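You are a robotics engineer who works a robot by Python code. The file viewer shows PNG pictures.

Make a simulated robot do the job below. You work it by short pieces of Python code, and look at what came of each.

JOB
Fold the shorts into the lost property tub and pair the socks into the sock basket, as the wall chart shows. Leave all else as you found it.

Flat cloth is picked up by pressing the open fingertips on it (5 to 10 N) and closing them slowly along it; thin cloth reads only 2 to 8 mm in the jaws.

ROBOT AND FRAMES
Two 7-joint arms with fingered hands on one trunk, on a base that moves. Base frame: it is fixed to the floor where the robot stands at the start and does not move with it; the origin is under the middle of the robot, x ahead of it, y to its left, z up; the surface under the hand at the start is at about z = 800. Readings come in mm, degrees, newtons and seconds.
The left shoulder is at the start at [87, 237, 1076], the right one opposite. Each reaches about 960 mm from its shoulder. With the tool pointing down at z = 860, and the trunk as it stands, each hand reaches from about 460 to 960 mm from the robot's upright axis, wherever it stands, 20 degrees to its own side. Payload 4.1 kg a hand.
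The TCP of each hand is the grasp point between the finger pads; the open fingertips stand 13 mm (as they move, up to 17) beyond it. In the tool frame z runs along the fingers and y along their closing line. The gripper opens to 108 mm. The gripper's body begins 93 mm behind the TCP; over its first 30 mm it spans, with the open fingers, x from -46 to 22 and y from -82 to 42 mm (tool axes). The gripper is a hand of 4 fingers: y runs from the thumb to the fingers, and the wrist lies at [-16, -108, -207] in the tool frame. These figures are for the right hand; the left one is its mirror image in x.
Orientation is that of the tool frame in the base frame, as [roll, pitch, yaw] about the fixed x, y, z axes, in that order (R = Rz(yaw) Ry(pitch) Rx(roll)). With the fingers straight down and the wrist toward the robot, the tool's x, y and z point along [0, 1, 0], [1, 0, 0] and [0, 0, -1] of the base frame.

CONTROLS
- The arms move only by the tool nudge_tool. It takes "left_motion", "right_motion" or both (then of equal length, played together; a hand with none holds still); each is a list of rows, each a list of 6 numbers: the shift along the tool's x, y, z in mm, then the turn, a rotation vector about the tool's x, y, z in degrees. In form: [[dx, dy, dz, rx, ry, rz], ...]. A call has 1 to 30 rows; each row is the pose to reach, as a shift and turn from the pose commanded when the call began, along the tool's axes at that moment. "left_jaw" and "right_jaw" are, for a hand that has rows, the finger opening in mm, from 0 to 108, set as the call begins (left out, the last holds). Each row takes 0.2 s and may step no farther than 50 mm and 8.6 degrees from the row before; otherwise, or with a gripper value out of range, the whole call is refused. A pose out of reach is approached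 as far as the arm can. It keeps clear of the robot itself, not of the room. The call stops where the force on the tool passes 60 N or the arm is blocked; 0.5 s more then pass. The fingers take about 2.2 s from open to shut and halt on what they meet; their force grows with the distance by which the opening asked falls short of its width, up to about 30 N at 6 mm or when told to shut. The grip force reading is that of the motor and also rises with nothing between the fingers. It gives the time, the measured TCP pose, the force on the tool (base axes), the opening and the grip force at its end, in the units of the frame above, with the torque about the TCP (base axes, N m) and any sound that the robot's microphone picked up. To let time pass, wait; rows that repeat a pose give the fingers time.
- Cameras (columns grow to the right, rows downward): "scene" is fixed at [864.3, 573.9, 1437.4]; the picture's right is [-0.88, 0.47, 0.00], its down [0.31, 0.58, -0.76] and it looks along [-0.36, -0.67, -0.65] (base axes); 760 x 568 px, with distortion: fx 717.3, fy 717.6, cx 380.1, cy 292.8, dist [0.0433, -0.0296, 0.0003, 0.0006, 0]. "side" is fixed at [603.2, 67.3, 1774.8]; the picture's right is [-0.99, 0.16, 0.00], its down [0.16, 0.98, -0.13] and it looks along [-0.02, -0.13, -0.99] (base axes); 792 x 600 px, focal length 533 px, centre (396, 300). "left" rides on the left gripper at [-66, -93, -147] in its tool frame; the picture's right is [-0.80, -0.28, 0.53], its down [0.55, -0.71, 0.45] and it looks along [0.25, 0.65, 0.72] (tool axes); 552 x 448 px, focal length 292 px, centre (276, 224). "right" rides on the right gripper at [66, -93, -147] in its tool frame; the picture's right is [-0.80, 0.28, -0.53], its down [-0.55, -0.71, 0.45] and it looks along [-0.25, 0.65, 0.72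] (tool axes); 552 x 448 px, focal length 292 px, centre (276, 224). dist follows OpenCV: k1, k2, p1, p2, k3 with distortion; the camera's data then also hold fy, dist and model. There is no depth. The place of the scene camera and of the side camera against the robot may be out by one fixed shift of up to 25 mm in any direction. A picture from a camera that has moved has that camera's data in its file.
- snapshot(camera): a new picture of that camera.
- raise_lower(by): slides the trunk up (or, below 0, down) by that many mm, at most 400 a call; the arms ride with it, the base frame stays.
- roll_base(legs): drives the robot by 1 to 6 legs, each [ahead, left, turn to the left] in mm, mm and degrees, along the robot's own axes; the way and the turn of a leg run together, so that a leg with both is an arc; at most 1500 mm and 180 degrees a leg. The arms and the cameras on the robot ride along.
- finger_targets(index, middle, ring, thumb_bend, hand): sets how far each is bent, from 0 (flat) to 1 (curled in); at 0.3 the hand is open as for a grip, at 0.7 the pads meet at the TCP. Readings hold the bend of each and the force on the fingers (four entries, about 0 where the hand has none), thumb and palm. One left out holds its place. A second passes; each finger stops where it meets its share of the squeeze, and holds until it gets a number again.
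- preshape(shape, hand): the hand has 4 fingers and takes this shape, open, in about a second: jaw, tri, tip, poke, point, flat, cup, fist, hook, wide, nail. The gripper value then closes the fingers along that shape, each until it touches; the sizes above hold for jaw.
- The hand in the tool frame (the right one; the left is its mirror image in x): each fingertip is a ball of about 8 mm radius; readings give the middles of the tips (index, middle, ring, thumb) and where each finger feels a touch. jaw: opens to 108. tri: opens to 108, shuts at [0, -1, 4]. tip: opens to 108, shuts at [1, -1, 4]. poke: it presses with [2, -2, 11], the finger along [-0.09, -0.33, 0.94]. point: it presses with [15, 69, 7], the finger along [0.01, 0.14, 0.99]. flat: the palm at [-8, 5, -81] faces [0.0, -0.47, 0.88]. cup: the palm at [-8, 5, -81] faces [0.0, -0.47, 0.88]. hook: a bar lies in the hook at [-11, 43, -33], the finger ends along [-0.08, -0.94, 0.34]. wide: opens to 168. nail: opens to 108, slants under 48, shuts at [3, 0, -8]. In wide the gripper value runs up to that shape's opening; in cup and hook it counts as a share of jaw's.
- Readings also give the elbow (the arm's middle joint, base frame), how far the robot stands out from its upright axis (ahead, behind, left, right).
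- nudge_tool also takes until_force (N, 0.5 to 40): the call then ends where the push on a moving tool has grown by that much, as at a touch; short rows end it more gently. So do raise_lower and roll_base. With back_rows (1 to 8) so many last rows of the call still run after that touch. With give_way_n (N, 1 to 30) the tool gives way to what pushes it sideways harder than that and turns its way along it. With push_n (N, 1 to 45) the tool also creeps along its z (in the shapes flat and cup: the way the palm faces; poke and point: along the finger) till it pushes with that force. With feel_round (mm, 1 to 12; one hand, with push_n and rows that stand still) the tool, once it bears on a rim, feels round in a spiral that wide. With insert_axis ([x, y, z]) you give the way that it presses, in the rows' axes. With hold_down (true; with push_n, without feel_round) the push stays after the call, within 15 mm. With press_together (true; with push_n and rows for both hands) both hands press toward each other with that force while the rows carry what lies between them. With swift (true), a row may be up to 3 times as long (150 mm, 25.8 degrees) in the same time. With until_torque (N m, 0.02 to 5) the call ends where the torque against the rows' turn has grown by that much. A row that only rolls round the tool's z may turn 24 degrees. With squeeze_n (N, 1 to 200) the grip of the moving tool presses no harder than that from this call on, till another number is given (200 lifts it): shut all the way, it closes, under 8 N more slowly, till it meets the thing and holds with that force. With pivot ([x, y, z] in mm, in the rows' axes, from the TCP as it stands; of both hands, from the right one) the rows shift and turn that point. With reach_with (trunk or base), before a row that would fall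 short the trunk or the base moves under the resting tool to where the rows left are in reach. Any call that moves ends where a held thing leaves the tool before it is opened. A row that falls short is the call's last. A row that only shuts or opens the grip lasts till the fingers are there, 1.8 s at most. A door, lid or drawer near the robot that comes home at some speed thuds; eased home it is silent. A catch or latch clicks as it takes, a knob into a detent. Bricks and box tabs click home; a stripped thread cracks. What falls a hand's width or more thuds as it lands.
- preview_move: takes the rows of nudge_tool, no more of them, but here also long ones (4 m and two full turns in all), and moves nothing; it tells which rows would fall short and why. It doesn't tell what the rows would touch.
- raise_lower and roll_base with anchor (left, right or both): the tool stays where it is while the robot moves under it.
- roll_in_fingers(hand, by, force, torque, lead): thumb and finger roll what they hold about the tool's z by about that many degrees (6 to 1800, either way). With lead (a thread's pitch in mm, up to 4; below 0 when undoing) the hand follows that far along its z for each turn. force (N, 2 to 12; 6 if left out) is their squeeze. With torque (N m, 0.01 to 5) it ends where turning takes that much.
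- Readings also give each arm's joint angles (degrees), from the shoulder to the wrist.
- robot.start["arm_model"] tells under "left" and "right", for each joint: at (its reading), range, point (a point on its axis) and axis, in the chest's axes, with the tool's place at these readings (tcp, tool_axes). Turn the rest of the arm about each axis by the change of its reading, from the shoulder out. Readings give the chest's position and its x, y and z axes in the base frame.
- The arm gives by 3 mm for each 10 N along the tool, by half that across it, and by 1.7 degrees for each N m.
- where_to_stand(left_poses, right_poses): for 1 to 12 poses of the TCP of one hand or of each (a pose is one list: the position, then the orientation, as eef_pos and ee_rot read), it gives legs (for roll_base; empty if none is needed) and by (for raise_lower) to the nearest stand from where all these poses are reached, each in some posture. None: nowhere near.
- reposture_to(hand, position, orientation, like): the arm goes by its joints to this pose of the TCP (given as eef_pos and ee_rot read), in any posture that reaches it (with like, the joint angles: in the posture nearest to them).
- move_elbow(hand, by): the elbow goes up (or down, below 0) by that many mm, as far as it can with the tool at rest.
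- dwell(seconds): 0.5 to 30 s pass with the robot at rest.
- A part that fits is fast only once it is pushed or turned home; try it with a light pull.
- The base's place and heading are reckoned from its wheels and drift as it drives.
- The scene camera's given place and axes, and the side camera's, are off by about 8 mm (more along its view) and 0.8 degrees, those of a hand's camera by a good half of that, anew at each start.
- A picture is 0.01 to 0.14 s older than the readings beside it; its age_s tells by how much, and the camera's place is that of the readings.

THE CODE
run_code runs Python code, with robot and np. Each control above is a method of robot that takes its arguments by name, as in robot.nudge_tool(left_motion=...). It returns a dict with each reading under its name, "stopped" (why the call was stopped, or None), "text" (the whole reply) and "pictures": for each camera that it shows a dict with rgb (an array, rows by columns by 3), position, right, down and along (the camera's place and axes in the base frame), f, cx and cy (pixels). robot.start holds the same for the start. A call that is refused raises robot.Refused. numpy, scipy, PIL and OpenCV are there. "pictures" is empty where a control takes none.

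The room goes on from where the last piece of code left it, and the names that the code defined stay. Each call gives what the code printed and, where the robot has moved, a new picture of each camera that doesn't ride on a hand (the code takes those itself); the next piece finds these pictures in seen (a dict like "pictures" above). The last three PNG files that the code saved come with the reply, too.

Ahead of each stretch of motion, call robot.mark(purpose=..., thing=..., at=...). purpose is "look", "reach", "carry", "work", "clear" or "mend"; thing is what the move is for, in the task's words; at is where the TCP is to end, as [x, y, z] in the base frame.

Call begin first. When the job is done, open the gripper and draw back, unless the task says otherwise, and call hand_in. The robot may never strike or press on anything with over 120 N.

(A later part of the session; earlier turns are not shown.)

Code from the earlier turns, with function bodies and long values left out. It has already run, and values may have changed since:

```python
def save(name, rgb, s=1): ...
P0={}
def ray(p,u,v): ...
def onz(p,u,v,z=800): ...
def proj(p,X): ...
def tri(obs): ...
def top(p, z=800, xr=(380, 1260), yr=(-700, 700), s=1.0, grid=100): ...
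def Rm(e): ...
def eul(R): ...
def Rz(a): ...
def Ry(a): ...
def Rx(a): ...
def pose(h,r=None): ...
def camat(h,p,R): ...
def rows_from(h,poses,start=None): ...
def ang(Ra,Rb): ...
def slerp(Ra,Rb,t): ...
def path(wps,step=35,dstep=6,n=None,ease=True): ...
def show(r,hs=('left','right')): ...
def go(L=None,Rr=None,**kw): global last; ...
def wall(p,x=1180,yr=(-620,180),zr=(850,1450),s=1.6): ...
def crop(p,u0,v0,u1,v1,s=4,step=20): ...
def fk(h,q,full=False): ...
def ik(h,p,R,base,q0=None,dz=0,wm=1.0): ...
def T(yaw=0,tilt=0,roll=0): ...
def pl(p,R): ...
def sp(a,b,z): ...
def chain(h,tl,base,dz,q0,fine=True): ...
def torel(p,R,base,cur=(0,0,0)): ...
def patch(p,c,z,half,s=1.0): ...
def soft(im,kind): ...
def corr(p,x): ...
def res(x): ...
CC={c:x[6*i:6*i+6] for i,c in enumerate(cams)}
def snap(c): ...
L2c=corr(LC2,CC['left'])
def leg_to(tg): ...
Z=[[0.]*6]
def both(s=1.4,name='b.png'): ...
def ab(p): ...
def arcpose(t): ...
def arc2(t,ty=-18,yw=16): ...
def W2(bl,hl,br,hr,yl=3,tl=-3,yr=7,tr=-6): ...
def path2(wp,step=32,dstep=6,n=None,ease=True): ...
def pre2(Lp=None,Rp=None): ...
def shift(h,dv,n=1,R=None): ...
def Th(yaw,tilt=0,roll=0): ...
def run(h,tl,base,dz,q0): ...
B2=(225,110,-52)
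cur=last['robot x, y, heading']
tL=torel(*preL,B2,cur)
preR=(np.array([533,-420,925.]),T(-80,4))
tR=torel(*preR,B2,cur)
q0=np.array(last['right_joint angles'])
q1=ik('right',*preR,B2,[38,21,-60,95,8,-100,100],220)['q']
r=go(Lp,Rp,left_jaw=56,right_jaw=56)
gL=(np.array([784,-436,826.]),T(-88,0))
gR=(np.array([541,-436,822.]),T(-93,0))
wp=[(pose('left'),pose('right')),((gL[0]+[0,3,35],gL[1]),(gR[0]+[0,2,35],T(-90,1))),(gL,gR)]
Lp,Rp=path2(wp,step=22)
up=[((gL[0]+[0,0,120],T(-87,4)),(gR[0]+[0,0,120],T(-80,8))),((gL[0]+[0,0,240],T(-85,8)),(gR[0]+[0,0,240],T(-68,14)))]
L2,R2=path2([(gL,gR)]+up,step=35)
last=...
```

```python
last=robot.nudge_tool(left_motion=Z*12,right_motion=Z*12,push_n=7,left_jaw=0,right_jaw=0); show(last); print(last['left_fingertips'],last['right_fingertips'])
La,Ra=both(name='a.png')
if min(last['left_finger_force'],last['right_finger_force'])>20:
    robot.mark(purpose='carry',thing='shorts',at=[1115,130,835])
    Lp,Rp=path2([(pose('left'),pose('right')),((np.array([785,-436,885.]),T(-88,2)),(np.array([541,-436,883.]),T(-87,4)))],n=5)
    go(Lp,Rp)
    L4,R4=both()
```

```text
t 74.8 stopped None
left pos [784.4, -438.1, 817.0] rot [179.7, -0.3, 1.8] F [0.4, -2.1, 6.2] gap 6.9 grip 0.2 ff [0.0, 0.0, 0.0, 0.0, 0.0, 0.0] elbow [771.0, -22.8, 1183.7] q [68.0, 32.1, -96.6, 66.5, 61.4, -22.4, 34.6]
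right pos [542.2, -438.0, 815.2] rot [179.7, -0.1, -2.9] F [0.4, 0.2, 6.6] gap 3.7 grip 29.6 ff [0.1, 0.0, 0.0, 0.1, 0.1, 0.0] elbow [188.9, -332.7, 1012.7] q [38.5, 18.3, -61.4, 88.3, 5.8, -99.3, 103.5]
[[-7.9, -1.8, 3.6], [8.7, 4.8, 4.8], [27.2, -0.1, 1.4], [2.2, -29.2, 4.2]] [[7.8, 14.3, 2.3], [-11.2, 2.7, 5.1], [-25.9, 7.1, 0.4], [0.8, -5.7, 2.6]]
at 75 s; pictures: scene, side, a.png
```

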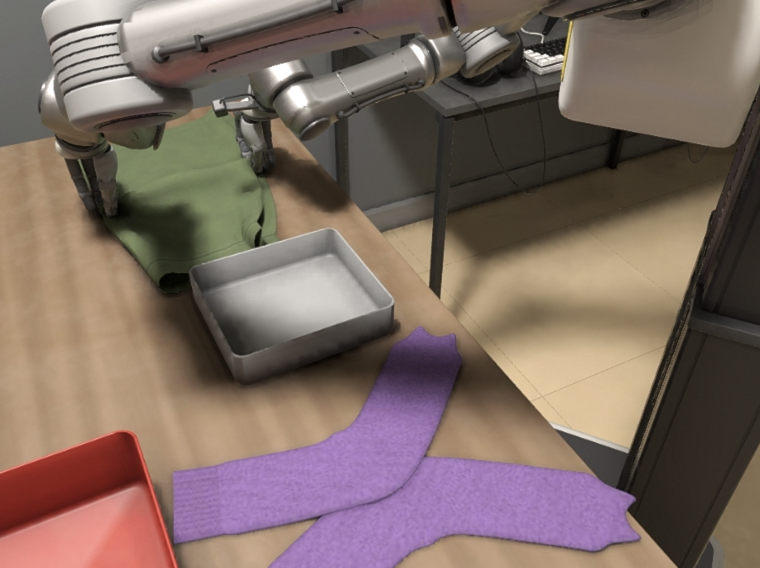

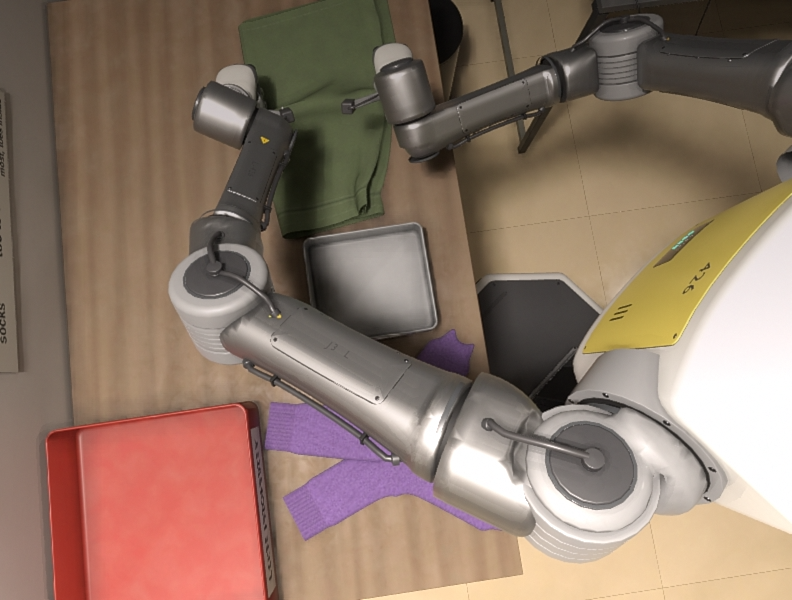

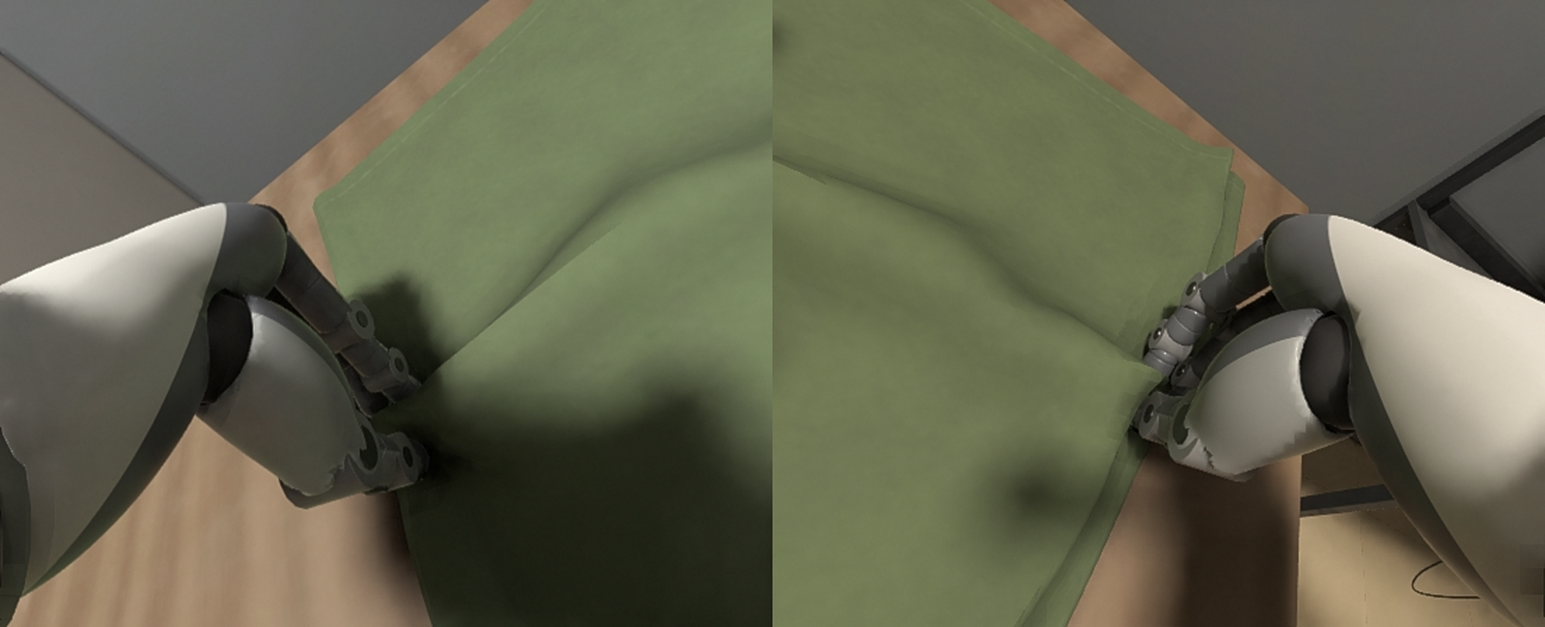

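```python
last=robot.nudge_tool(left_motion=Z*4,push_n=3.5,left_jaw=0); show(last); print(last['left_fingertips'],last['right_fingertips'])
La,Ra=both(name='a.png')
if min(last['left_finger_force'],last['right_finger_force'])>20:
    robot.mark(purpose='carry',thing='shorts',at=[1115,130,835])
    Lp,Rp=path2([(pose('left'),pose('right')),((np.array([785,-436,885.]),T(-88,2)),(np.array([541,-436,883.]),T(-87,4)))],n=5)
    go(Lp,Rp)
    L4,R4=both()
```

```text
t 78.8 stopped None
left pos [783.4, -436.9, 817.6] rot [179.8, -0.2, 1.8] F [0.6, 0.9, 3.8] gap 0.3 grip 29.6 ff [0.0, 0.1, 0.1, 0.0, 0.0, 0.1] elbow [769.7, -21.4, 1184.2] q [68.0, 32.3, -96.5, 66.7, 61.5, -22.5, 34.5]
right pos [541.7, -438.7, 814.3] rot [179.8, 0.0, -2.9] F [0.7, -0.1, 8.1] gap 2.6 grip 29.8 ff [0.1, 0.1, 0.0, 0.1, 0.0, 0.0] elbow [188.9, -332.7, 1012.7] q [38.5, 18.3, -61.3, 88.3, 5.9, -99.4, 103.5]
[[-7.6, -1.2, 2.9], [10.6, 0.8, 3.6], [27.1, -0.4, 0.6], [-0.6, -17.3, 3.1]] [[7.8, 14.3, 2.3], [-10.6, 3.6, 5.3], [-27.4, 6.2, -0.3], [2.2, -4.4, 1.8]]
t 80.3 stopped None
left pos [785.0, -435.1, 882.4] rot [178.4, 0.0, 2.0] F [-0.2, -0.4, -0.8] gap 0.3 grip 30.3 ff [0.0, 0.0, 0.1, 0.1, 0.1, 0.0] elbow [795.5, 1.7, 1219.1] q [70.9, 38.8, -93.2, 77.1, 58.2, -27.3, 38.9]
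right pos [542.7, -434.6, 880.7] rot [176.0, -0.1, 2.8] F [0.0, 0.2, -0.2] gap 2.1 grip 29.7 ff [0.0, 0.0, 0.0, 0.1, 0.0, 0.0] elbow [181.2, -350.7, 1027.3] q [40.7, 21.4, -61.1, 98.9, 4.9, -105.3, 99.0]
at 81 s; pictures: scene, side, a.png, b.png
```

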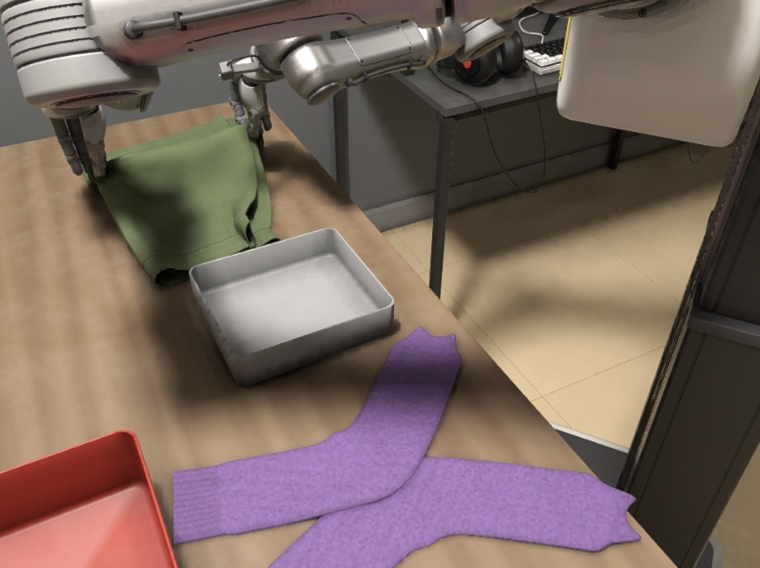

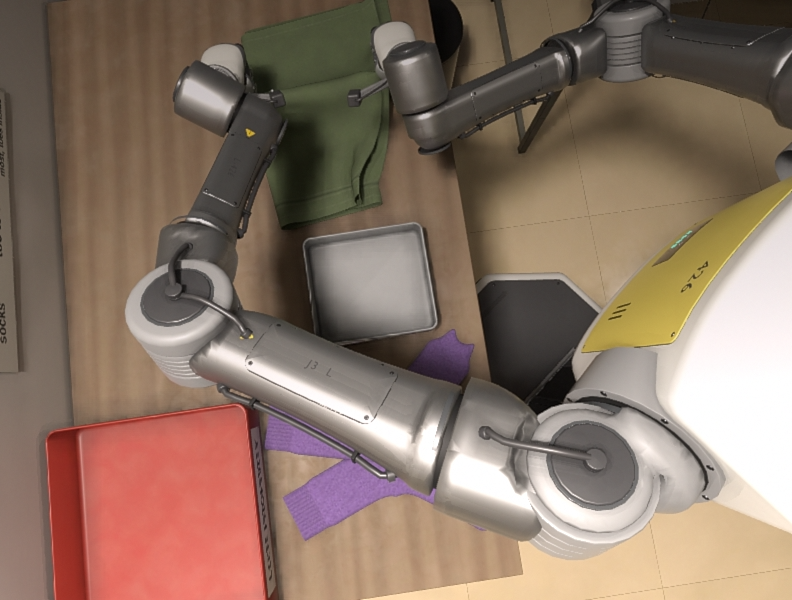

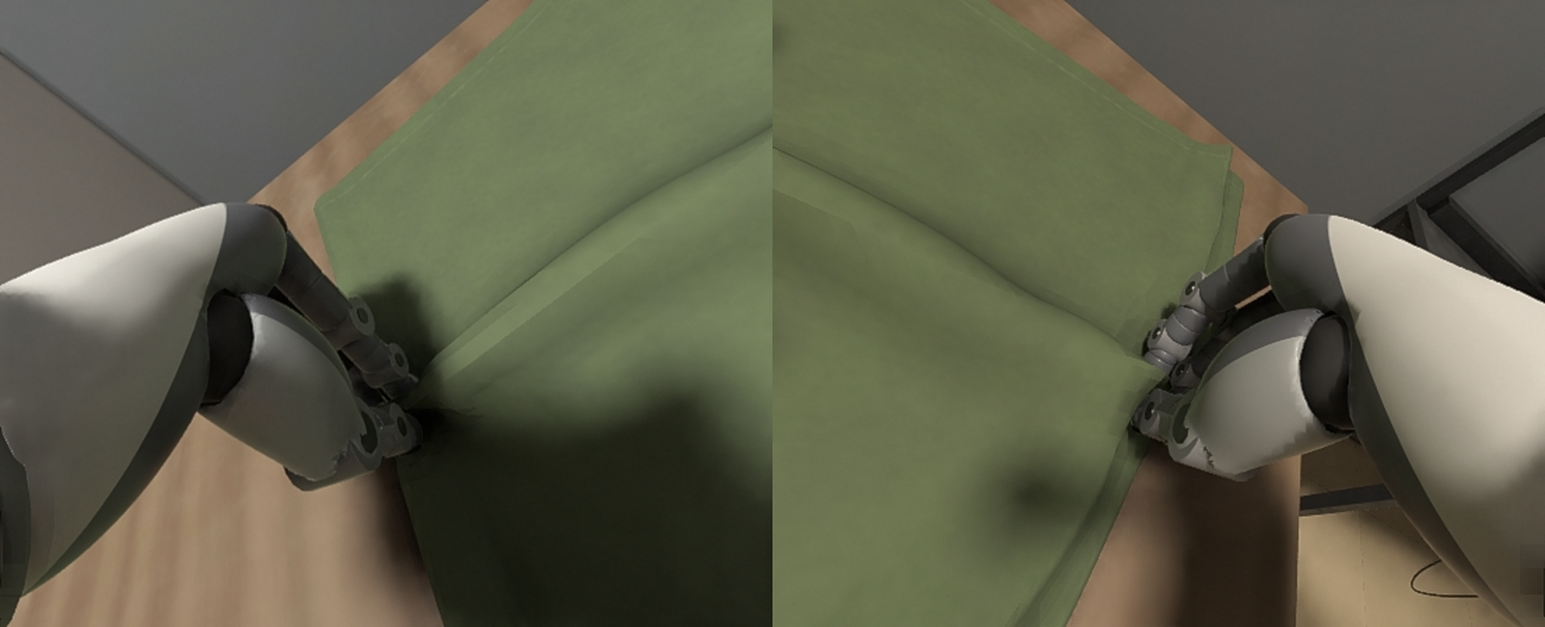

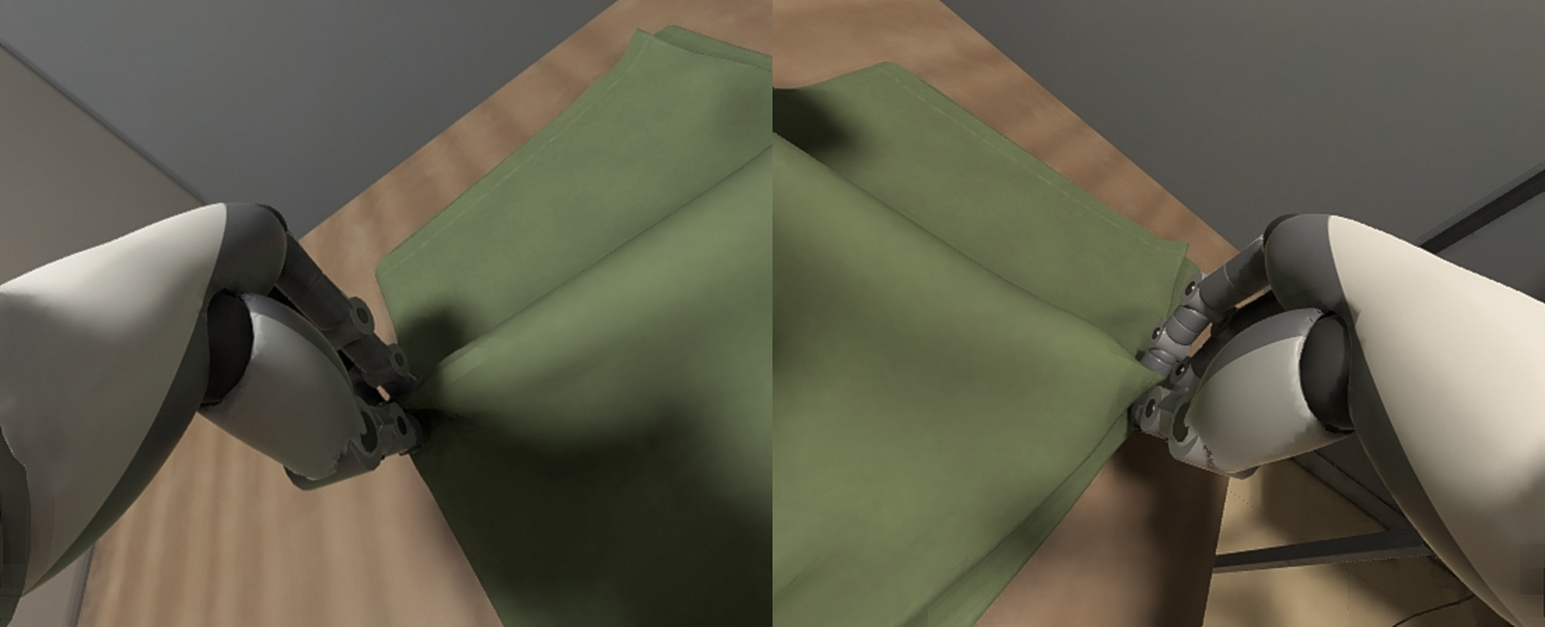

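```python
cur=last['robot x, y, heading']; B3=(cur[0],cur[1],5)
def back(p,R): return torel(p,R,B3,cur)
endL=back(np.array([905,376,1158.]),Th(-10,8)); endR=back(np.array([905,131,1158.]),Th(10,8)); print(endL[0],endR[0])
def pair(c,angd,z,span=245):
    d=np.array([np.cos(np.radians(angd)),np.sin(np.radians(angd)),0])*span/2
    return np.r_[c,z]+d,np.r_[c,z]-d
cE=((endL[0]+endR[0])/2)[:2]; aE=np.degrees(np.arctan2(*(endL[0]-endR[0])[[1,0]])); print(cE,aE)
c0=np.array([664,-436.])
def st(f,z,span,RL,RR):
    a,b=pair(c0+(cE-c0)*f,aE*f,z,span); return (a,RL),(b,RR)
wp=[(pose('left'),pose('right')),st(0,980,244,T(-87,5),T(-78,9)),st(0.05,1075,245,T(-84,8),T(-68,14)),st(0.5,1135,245,T(-76,8),T(-57,12)),(endL,endR)]
Lp,Rp=path2(wp,step=24,dstep=4); print(len(Lp),[round(float(np.linalg.norm(a[0]-b[0]))) for a,b in zip(Lp,Rp)])
if pre2(Lp,Rp):
    go(Lp,Rp)
    L4,R4=both()
```

```text
[ 808.34062926 -311.38676774 1158.        ] [ 601.70972504 -443.02517179 1158.        ]
[ 705.02517715 -377.20596976] 32.49999999999999
16 [243, 243, 243, 244, 244, 244, 244, 245, 245, 245, 245, 245, 245, 244, 244, 245]
every row is in reach
t 84.2 stopped None
left pos [808.9, -309.2, 1158.2] rot [171.5, 0.2, 22.9] F [-1.1, -0.7, -0.9] gap 0.3 grip 30.1 ff [0.0, 0.1, 0.1, 0.0, 0.0, 0.0] elbow [852.2, 158.8, 1370.2] q [84.4, 70.8, -83.6, 119.2, 51.7, -53.4, 69.6]
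right pos [601.2, -443.5, 1156.9] rot [172.3, 0.0, 42.6] F [2.0, 0.8, -0.6] gap 0.6 grip 29.7 ff [0.0, 0.0, 0.1, 0.0, 0.1, 0.0] elbow [216.4, -437.6, 1171.8] q [62.2, 31.0, -45.4, 114.7, 32.1, -101.2, 64.7]
at 85 s; pictures: scene, side, b.png
```

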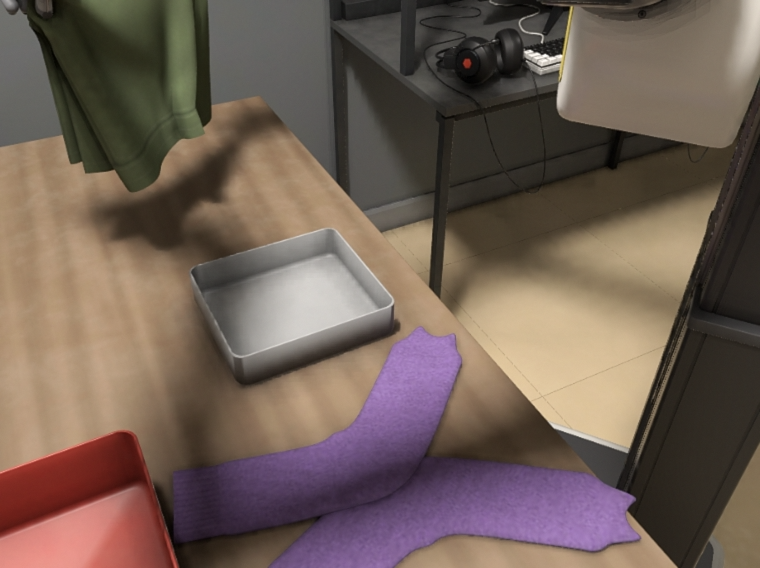

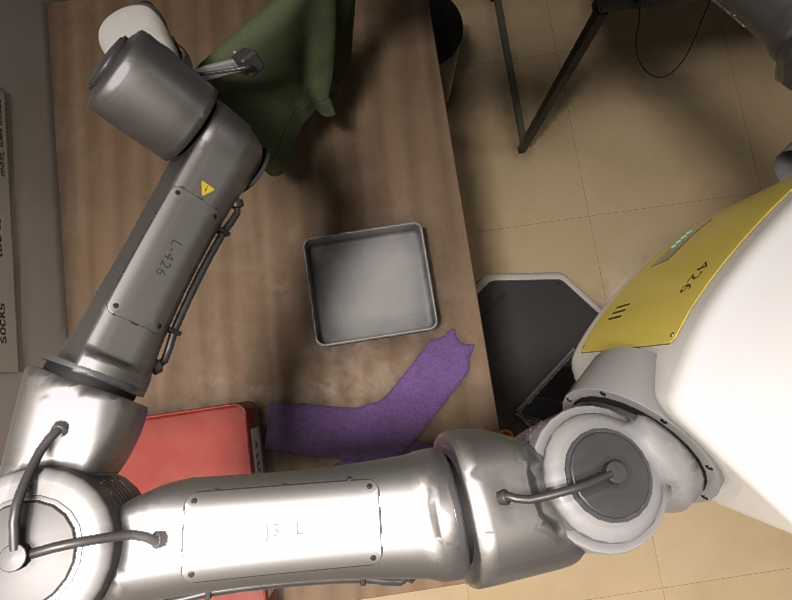

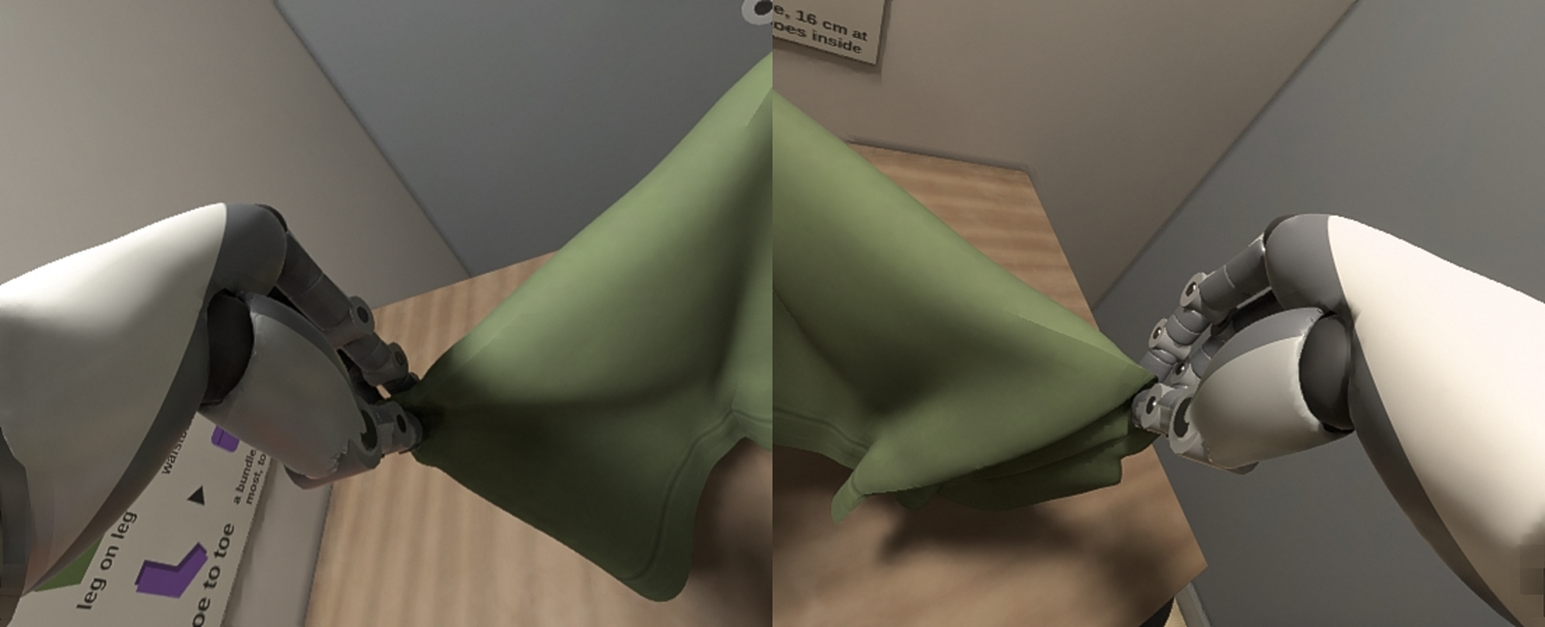

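```python
def spread(d,n=3):
    a,Ra_=pose('left'); b,Rb_=pose('right'); u=(a-b)/np.linalg.norm(a-b)
    Lp=shift('left',u*d/2,n); Rp=shift('right',-u*d/2,n)
    r=go(Lp+Lp[-1:]*2,Rp+Rp[-1:]*2); print('tension',np.array(r['right_mean force'])@u,-np.array(r['left_mean force'])@u,r['left_mean force'],r['right_mean force'],np.linalg.norm(pose('left')[0]-pose('right')[0]))
spread(10)
L4,R4=both()
```

```text
t 88.8 stopped None
left pos [811.7, -308.6, 1157.4] rot [171.6, 0.3, 22.9] F [-4.2, -3.3, -1.0] gap 0.3 grip 30.4 ff [0.1, 0.1, 0.0, 0.0, 0.0, 0.1] elbow [847.7, 162.4, 1371.3] q [84.3, 71.1, -83.6, 119.0, 52.2, -52.9, 69.0]
right pos [598.3, -444.6, 1158.3] rot [172.2, -0.3, 42.6] F [4.4, 2.5, -0.4] gap 0.6 grip 29.7 ff [0.0, 0.0, 0.0, 0.1, 0.0, 0.1] elbow [215.4, -437.1, 1171.3] q [61.8, 31.5, -45.1, 115.2, 32.2, -101.1, 64.6]
tension 5.579051313673029 5.618931511798052 [-4.77, -2.96, -1.18] [4.66, 3.08, -1.23] 253.0540851280612
at 89 s; pictures: scene, side, b.png
```

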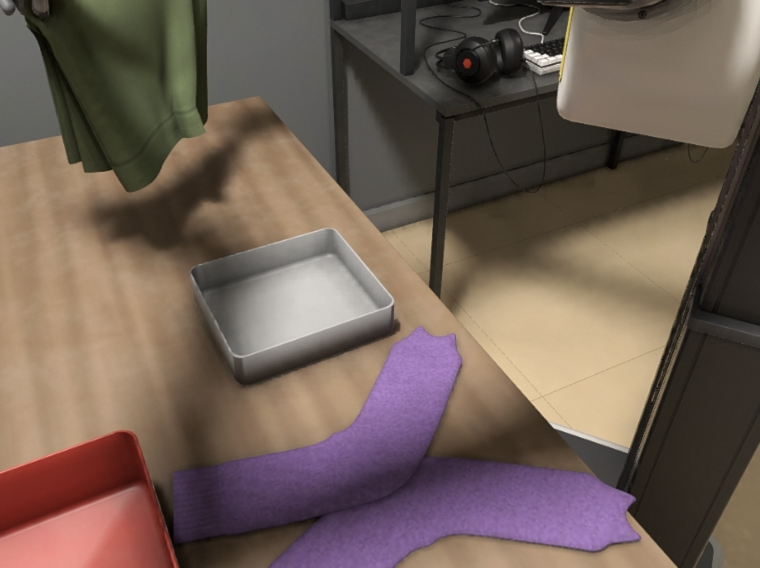

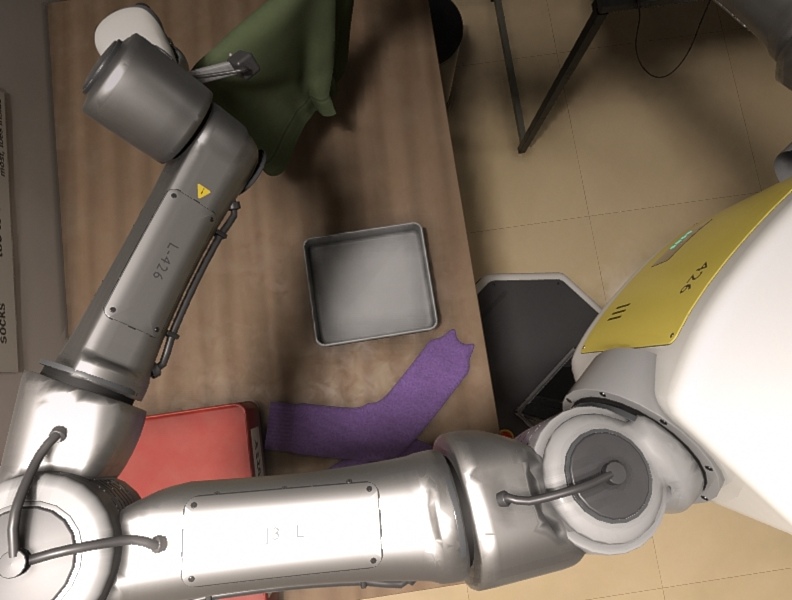

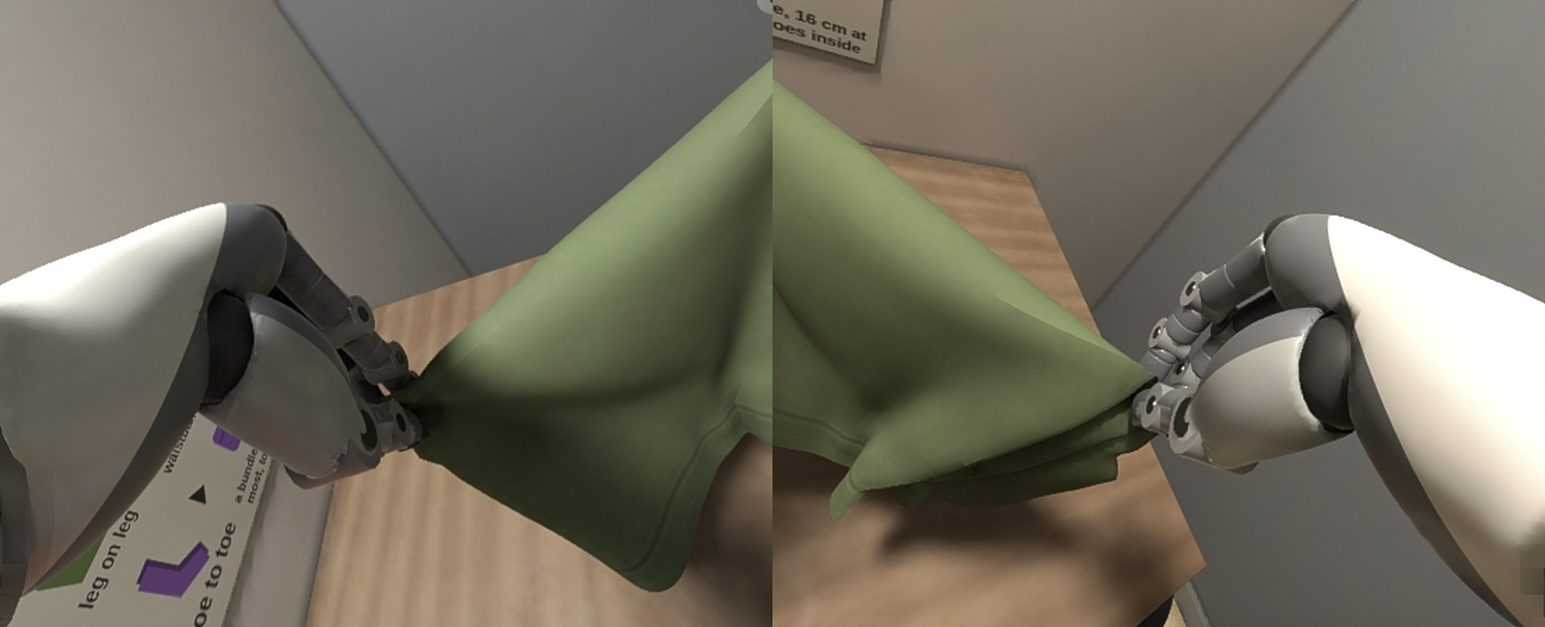

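```python
L0c=corr(P0['left'],CC['left'])
print('shelf foot',onz(L0c,162,363,0),onz(L2c,183,366,0),tri([(L0c,162,363),(L2c,183,366)]))
print('panel',tri([(L0c,95,365),(L2c,124,360)]))
print('door handle',tri([(L0c,77,77),(L2c,144,130)]))
N=snap('scene'); S=snap('side')
save('a.png',crop(N,0,0,300,260,4))
print('waist seam corner',tri([(N,135,190),(S,275,175)]),'outer',tri([(N,200,135),(S,330,116)]))
```

```text
shelf foot [1178.84766943 1559.19640604    0.        ] [1174.66491042 1555.2109686     0.        ] (array([1156.81280121, 1518.30436757,   36.17049421]), [0.9, 0.9])
panel (array([1177.38980864, 1611.51724401,  337.57137252]), [18.1, 18.1])
door handle (array([1174.76122634,  534.01149917, 1076.71982885]), [0.4, 0.4])
waist seam corner (array([ 751.9790232 , -277.49051439,  919.72627405]), [4.4, 4.4]) outer (array([ 642.87820128, -352.32568304,  939.46629041]), [0.5, 0.5])
at 89 s; pictures: a.png
```

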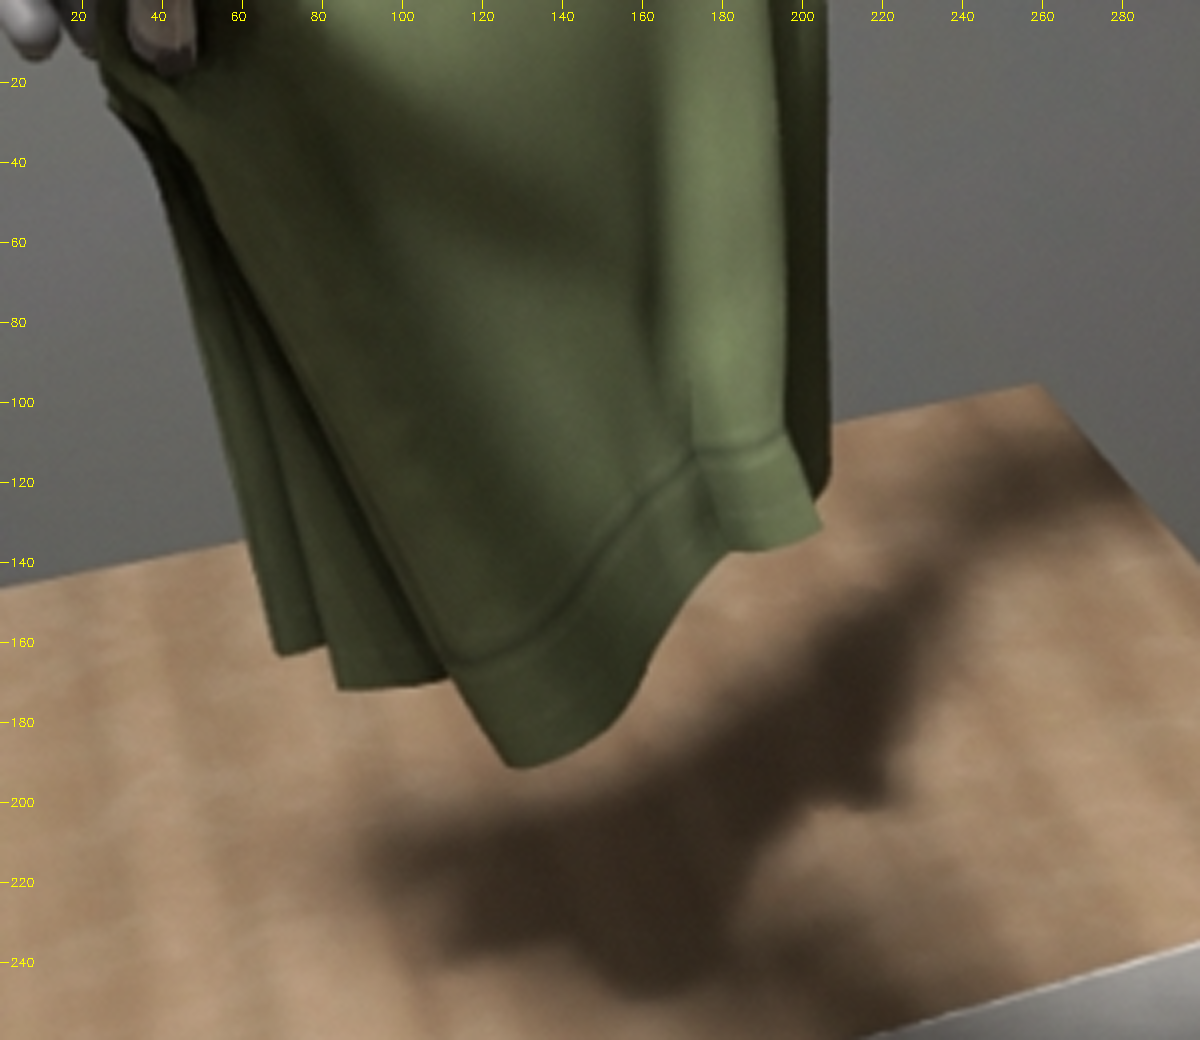

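```python
cur=last['robot x, y, heading']; B3=(cur[0],cur[1],5)
eL=back(np.array([790,378,1160.]),Th(-12,4)); eR=back(np.array([790,128,1160.]),Th(12,4))
Lp,Rp=path2([(pose('left'),pose('right')),(eL,eR)],step=24)
def lay(dz=0):
    return [((np.array([790,378,1085.+dz]),Th(-12,4)),(np.array([790,128,1085.+dz]),Th(12,4))),
        ((np.array([900,378,1050.+dz]),Th(-12,4,2)),(np.array([900,128,1050.+dz]),Th(12,4,-2))),
        ((np.array([1010,377,970.+dz]),Th(-12,5,6)),(np.array([1010,128,970.+dz]),Th(12,5,-6))),
        ((np.array([1075,376,890.+dz]),Th(-12,6,10)),(np.array([1075,128,890.+dz]),Th(12,6,-10))),
        ((np.array([1102,376,838.+dz]),Th(-12,7,10)),(np.array([1102,128,838.+dz]),Th(12,7,-10)))]
for dz in (75,120):
    w=[(back(*a),back(*b)) for a,b in lay(dz)]
    L2,R2=path2(w,step=35); print(dz); pre2(Lp+L2,Rp+R2)
```

```text
75
every row is in reach
120
every row is in reach
at 89 s; pictures: scene, side
```

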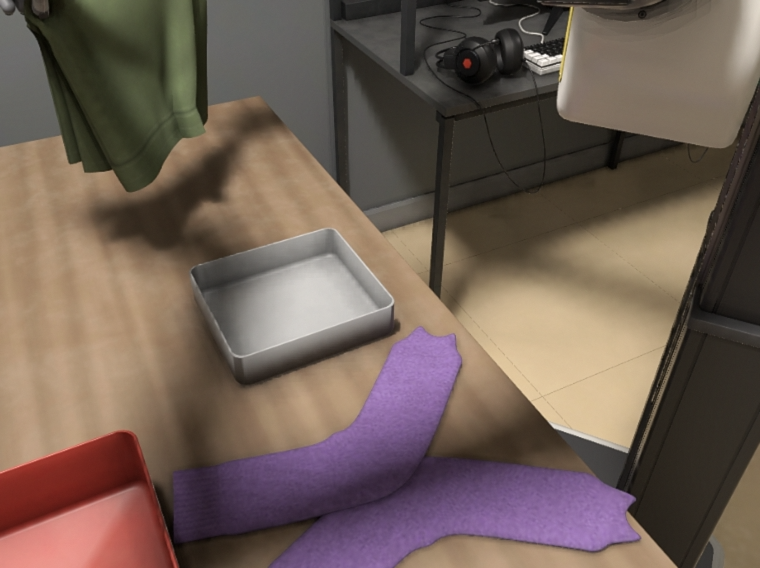

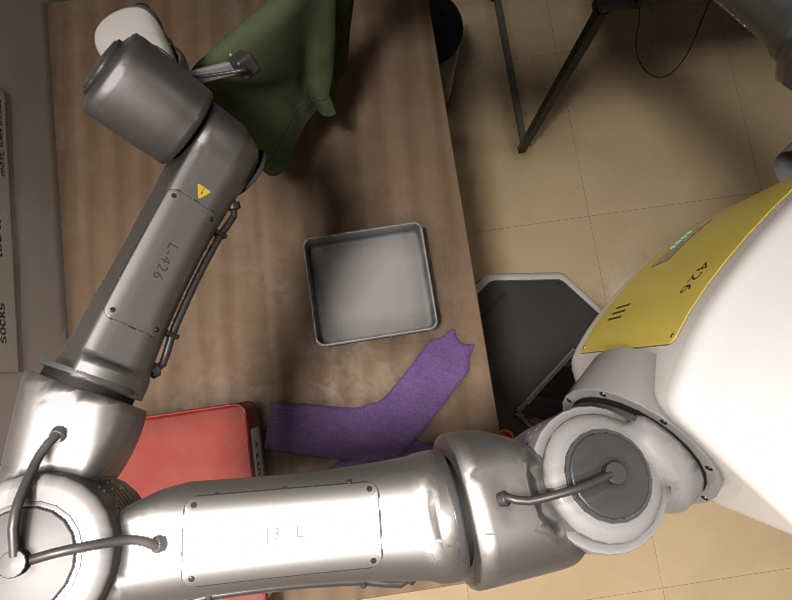

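```python
robot.mark(purpose='carry',thing='shorts',at=[1102,128,838])
go(Lp,Rp)
last=robot.roll_base(legs=[[0,0,5-cur[2]]]); show(last); print(last['robot x, y, heading'])
L4,R4=both()
save('a.png',np.concatenate([top(c,z=882,xr=(780,1220),yr=(0,500),s=1.4,grid=50) for c in (L4,R4)],1))
```

```text
t 90.5 stopped None
left pos [747.9, -211.3, 1162.0] rot [175.7, -0.3, 20.1] F [-4.4, -2.4, -1.2] gap 0.3 grip 30.0 ff [0.0, 0.1, 0.0, 0.1, 0.0, 0.1] elbow [845.2, 231.2, 1397.0] q [84.9, 81.7, -82.8, 138.0, 55.1, -58.1, 71.9]
right pos [534.8, -348.7, 1158.3] rot [175.8, 0.4, 44.5] F [2.3, 3.6, -1.3] gap 0.4 grip 30.2 ff [0.0, 0.0, 0.0, 0.1, 0.0, 0.0] elbow [186.4, -461.5, 1229.7] q [68.6, 40.0, -55.3, 134.9, 45.2, -106.9, 85.0]
t 94.2 stopped None
left pos [787.5, 381.0, 1161.8] rot [176.0, -0.2, 77.8] F [0.3, -2.5, -1.1] gap 0.3 grip 30.2 ff [0.1, 0.1, 0.0, 0.0, 0.0, 0.0] elbow [466.5, 697.7, 1395.3] q [85.0, 81.7, -82.8, 137.9, 55.4, -58.1, 71.7]
right pos [787.3, 126.7, 1158.3] rot [176.0, 0.4, 102.1] F [1.2, 3.6, -0.9] gap 1.0 grip 30.5 ff [0.0, 0.0, 0.1, 0.1, 0.0, 0.1] elbow [696.1, -228.3, 1228.4] q [68.6, 40.0, -55.2, 135.0, 45.5, -107.0, 85.1]
[226.3, 119.4, 4.9]
at 95 s; pictures: scene, side, b.png, a.png
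```

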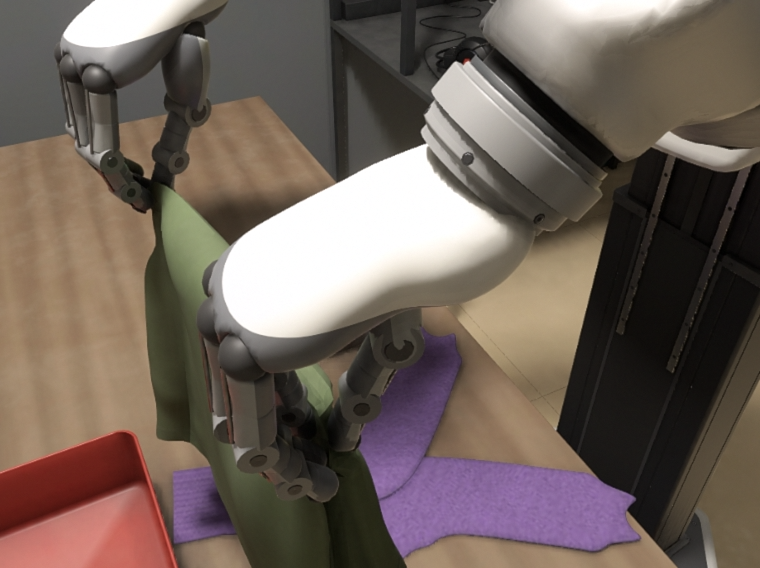

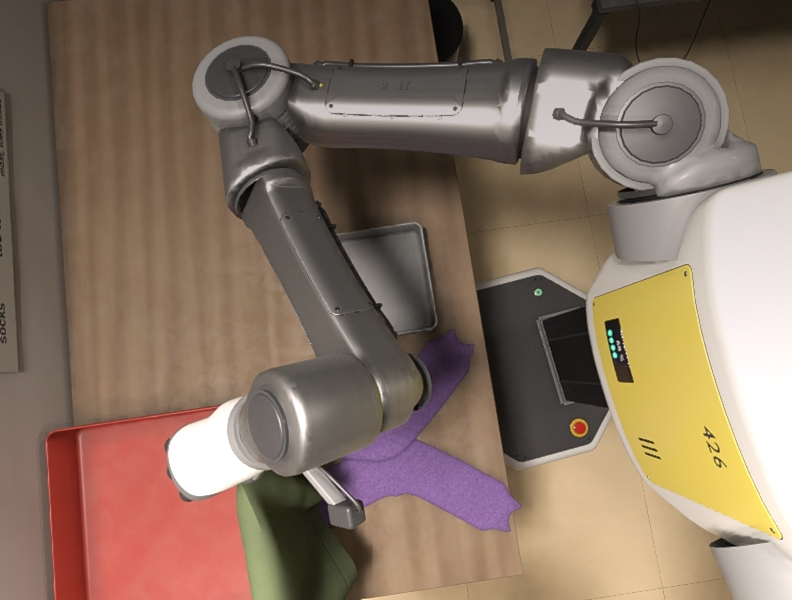

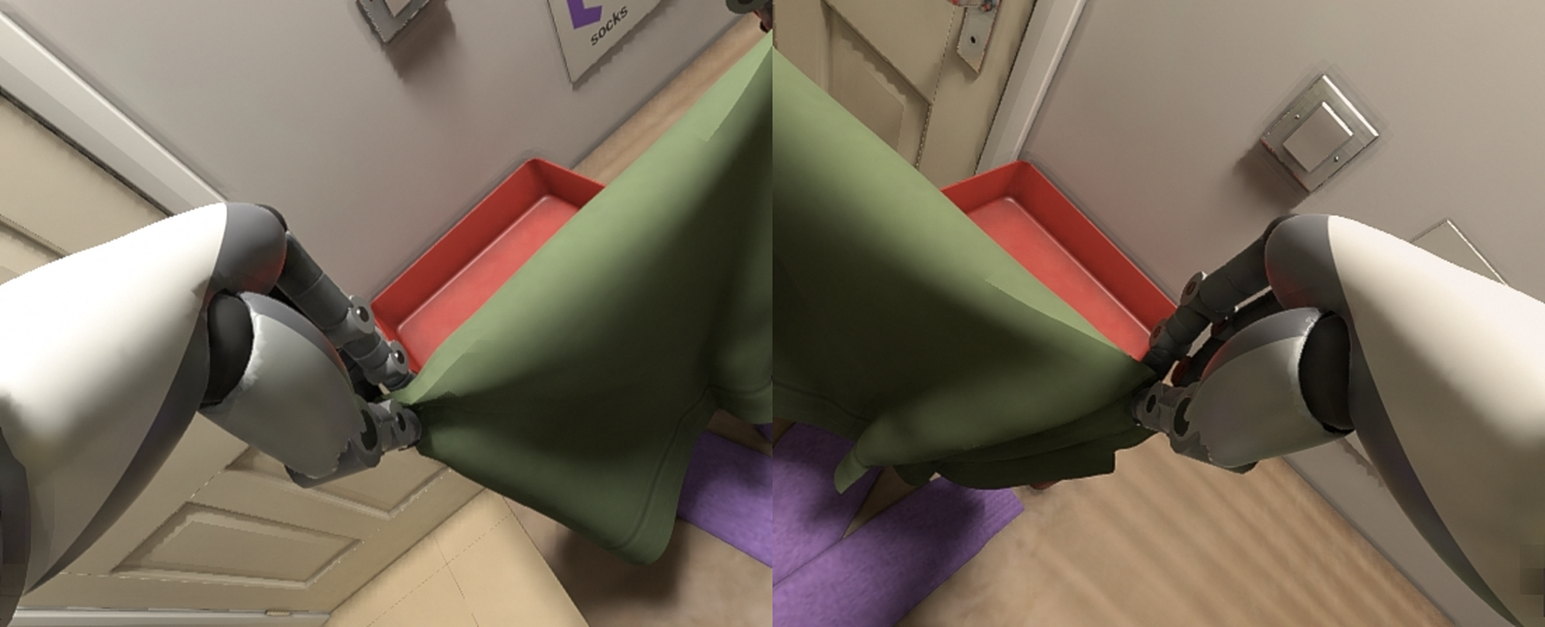

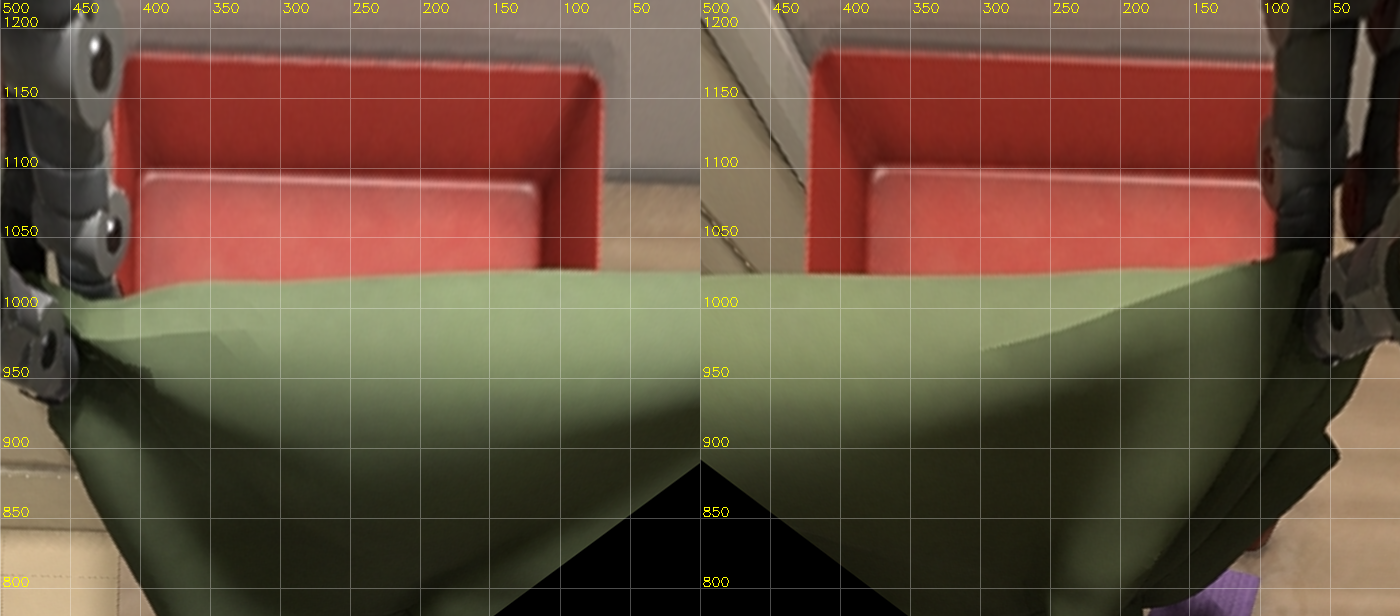

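```python
last=robot.raise_lower(by=-72); show(last)
def hp(x,z,yc,span,tilt,roll,yaw=12):
    return (np.array([x+3,yc+span/2,z]),Th(-yaw-1.5,tilt,roll)),(np.array([x-3,yc-span/2,z]),Th(yaw-1.5,tilt,-roll))
wp=[(pose('left'),pose('right')),hp(890,1055,252,253,4,2),hp(985,985,250,252,5,5),hp(1030,935,249,252,6,8)]
Lp,Rp=path2(wp,step=16); print(len(Lp))
if pre2(Lp,Rp):
    go(Lp,Rp)
    L4,R4=both()
```

```text
t 96.3 stopped None
left pos [787.7, 380.1, 1089.5] rot [176.0, -0.3, 77.8] F [-0.3, -2.3, -1.9] gap 0.3 grip 29.5 ff [0.1, 0.1, 0.0, 0.0, 0.0, 0.0] elbow [464.8, 697.3, 1325.2] q [85.1, 81.6, -82.8, 138.0, 55.5, -58.3, 71.8]
right pos [788.6, 126.9, 1085.1] rot [175.9, 0.4, 102.1] F [-0.5, 2.3, -1.2] gap 1.0 grip 30.3 ff [0.0, 0.1, 0.1, 0.0, 0.0, 0.0] elbow [699.9, -230.6, 1158.1] q [68.7, 39.9, -55.3, 134.9, 45.5, -107.1, 85.2]
21
every row is in reach
t 101.2 stopped None
left pos [1031.2, 372.4, 935.0] rot [173.9, -7.8, 76.3] F [-0.8, -1.8, -2.0] gap 0.3 grip 29.8 ff [0.0, 0.1, 0.0, 0.0, 0.0, 0.1] elbow [619.4, 574.6, 1212.2] q [75.9, 48.0, -88.7, 84.6, 45.9, -42.2, 55.8]
right pos [1027.3, 124.3, 935.5] rot [174.1, 7.8, 100.5] F [0.5, 1.8, -1.2] gap 1.1 grip 30.0 ff [0.0, 0.0, 0.1, 0.1, 0.1, 0.0] elbow [700.4, -171.6, 1119.7] q [66.6, 30.0, -68.3, 83.3, 30.5, -71.7, 63.6]
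at 101 s; pictures: scene, side, b.png
```

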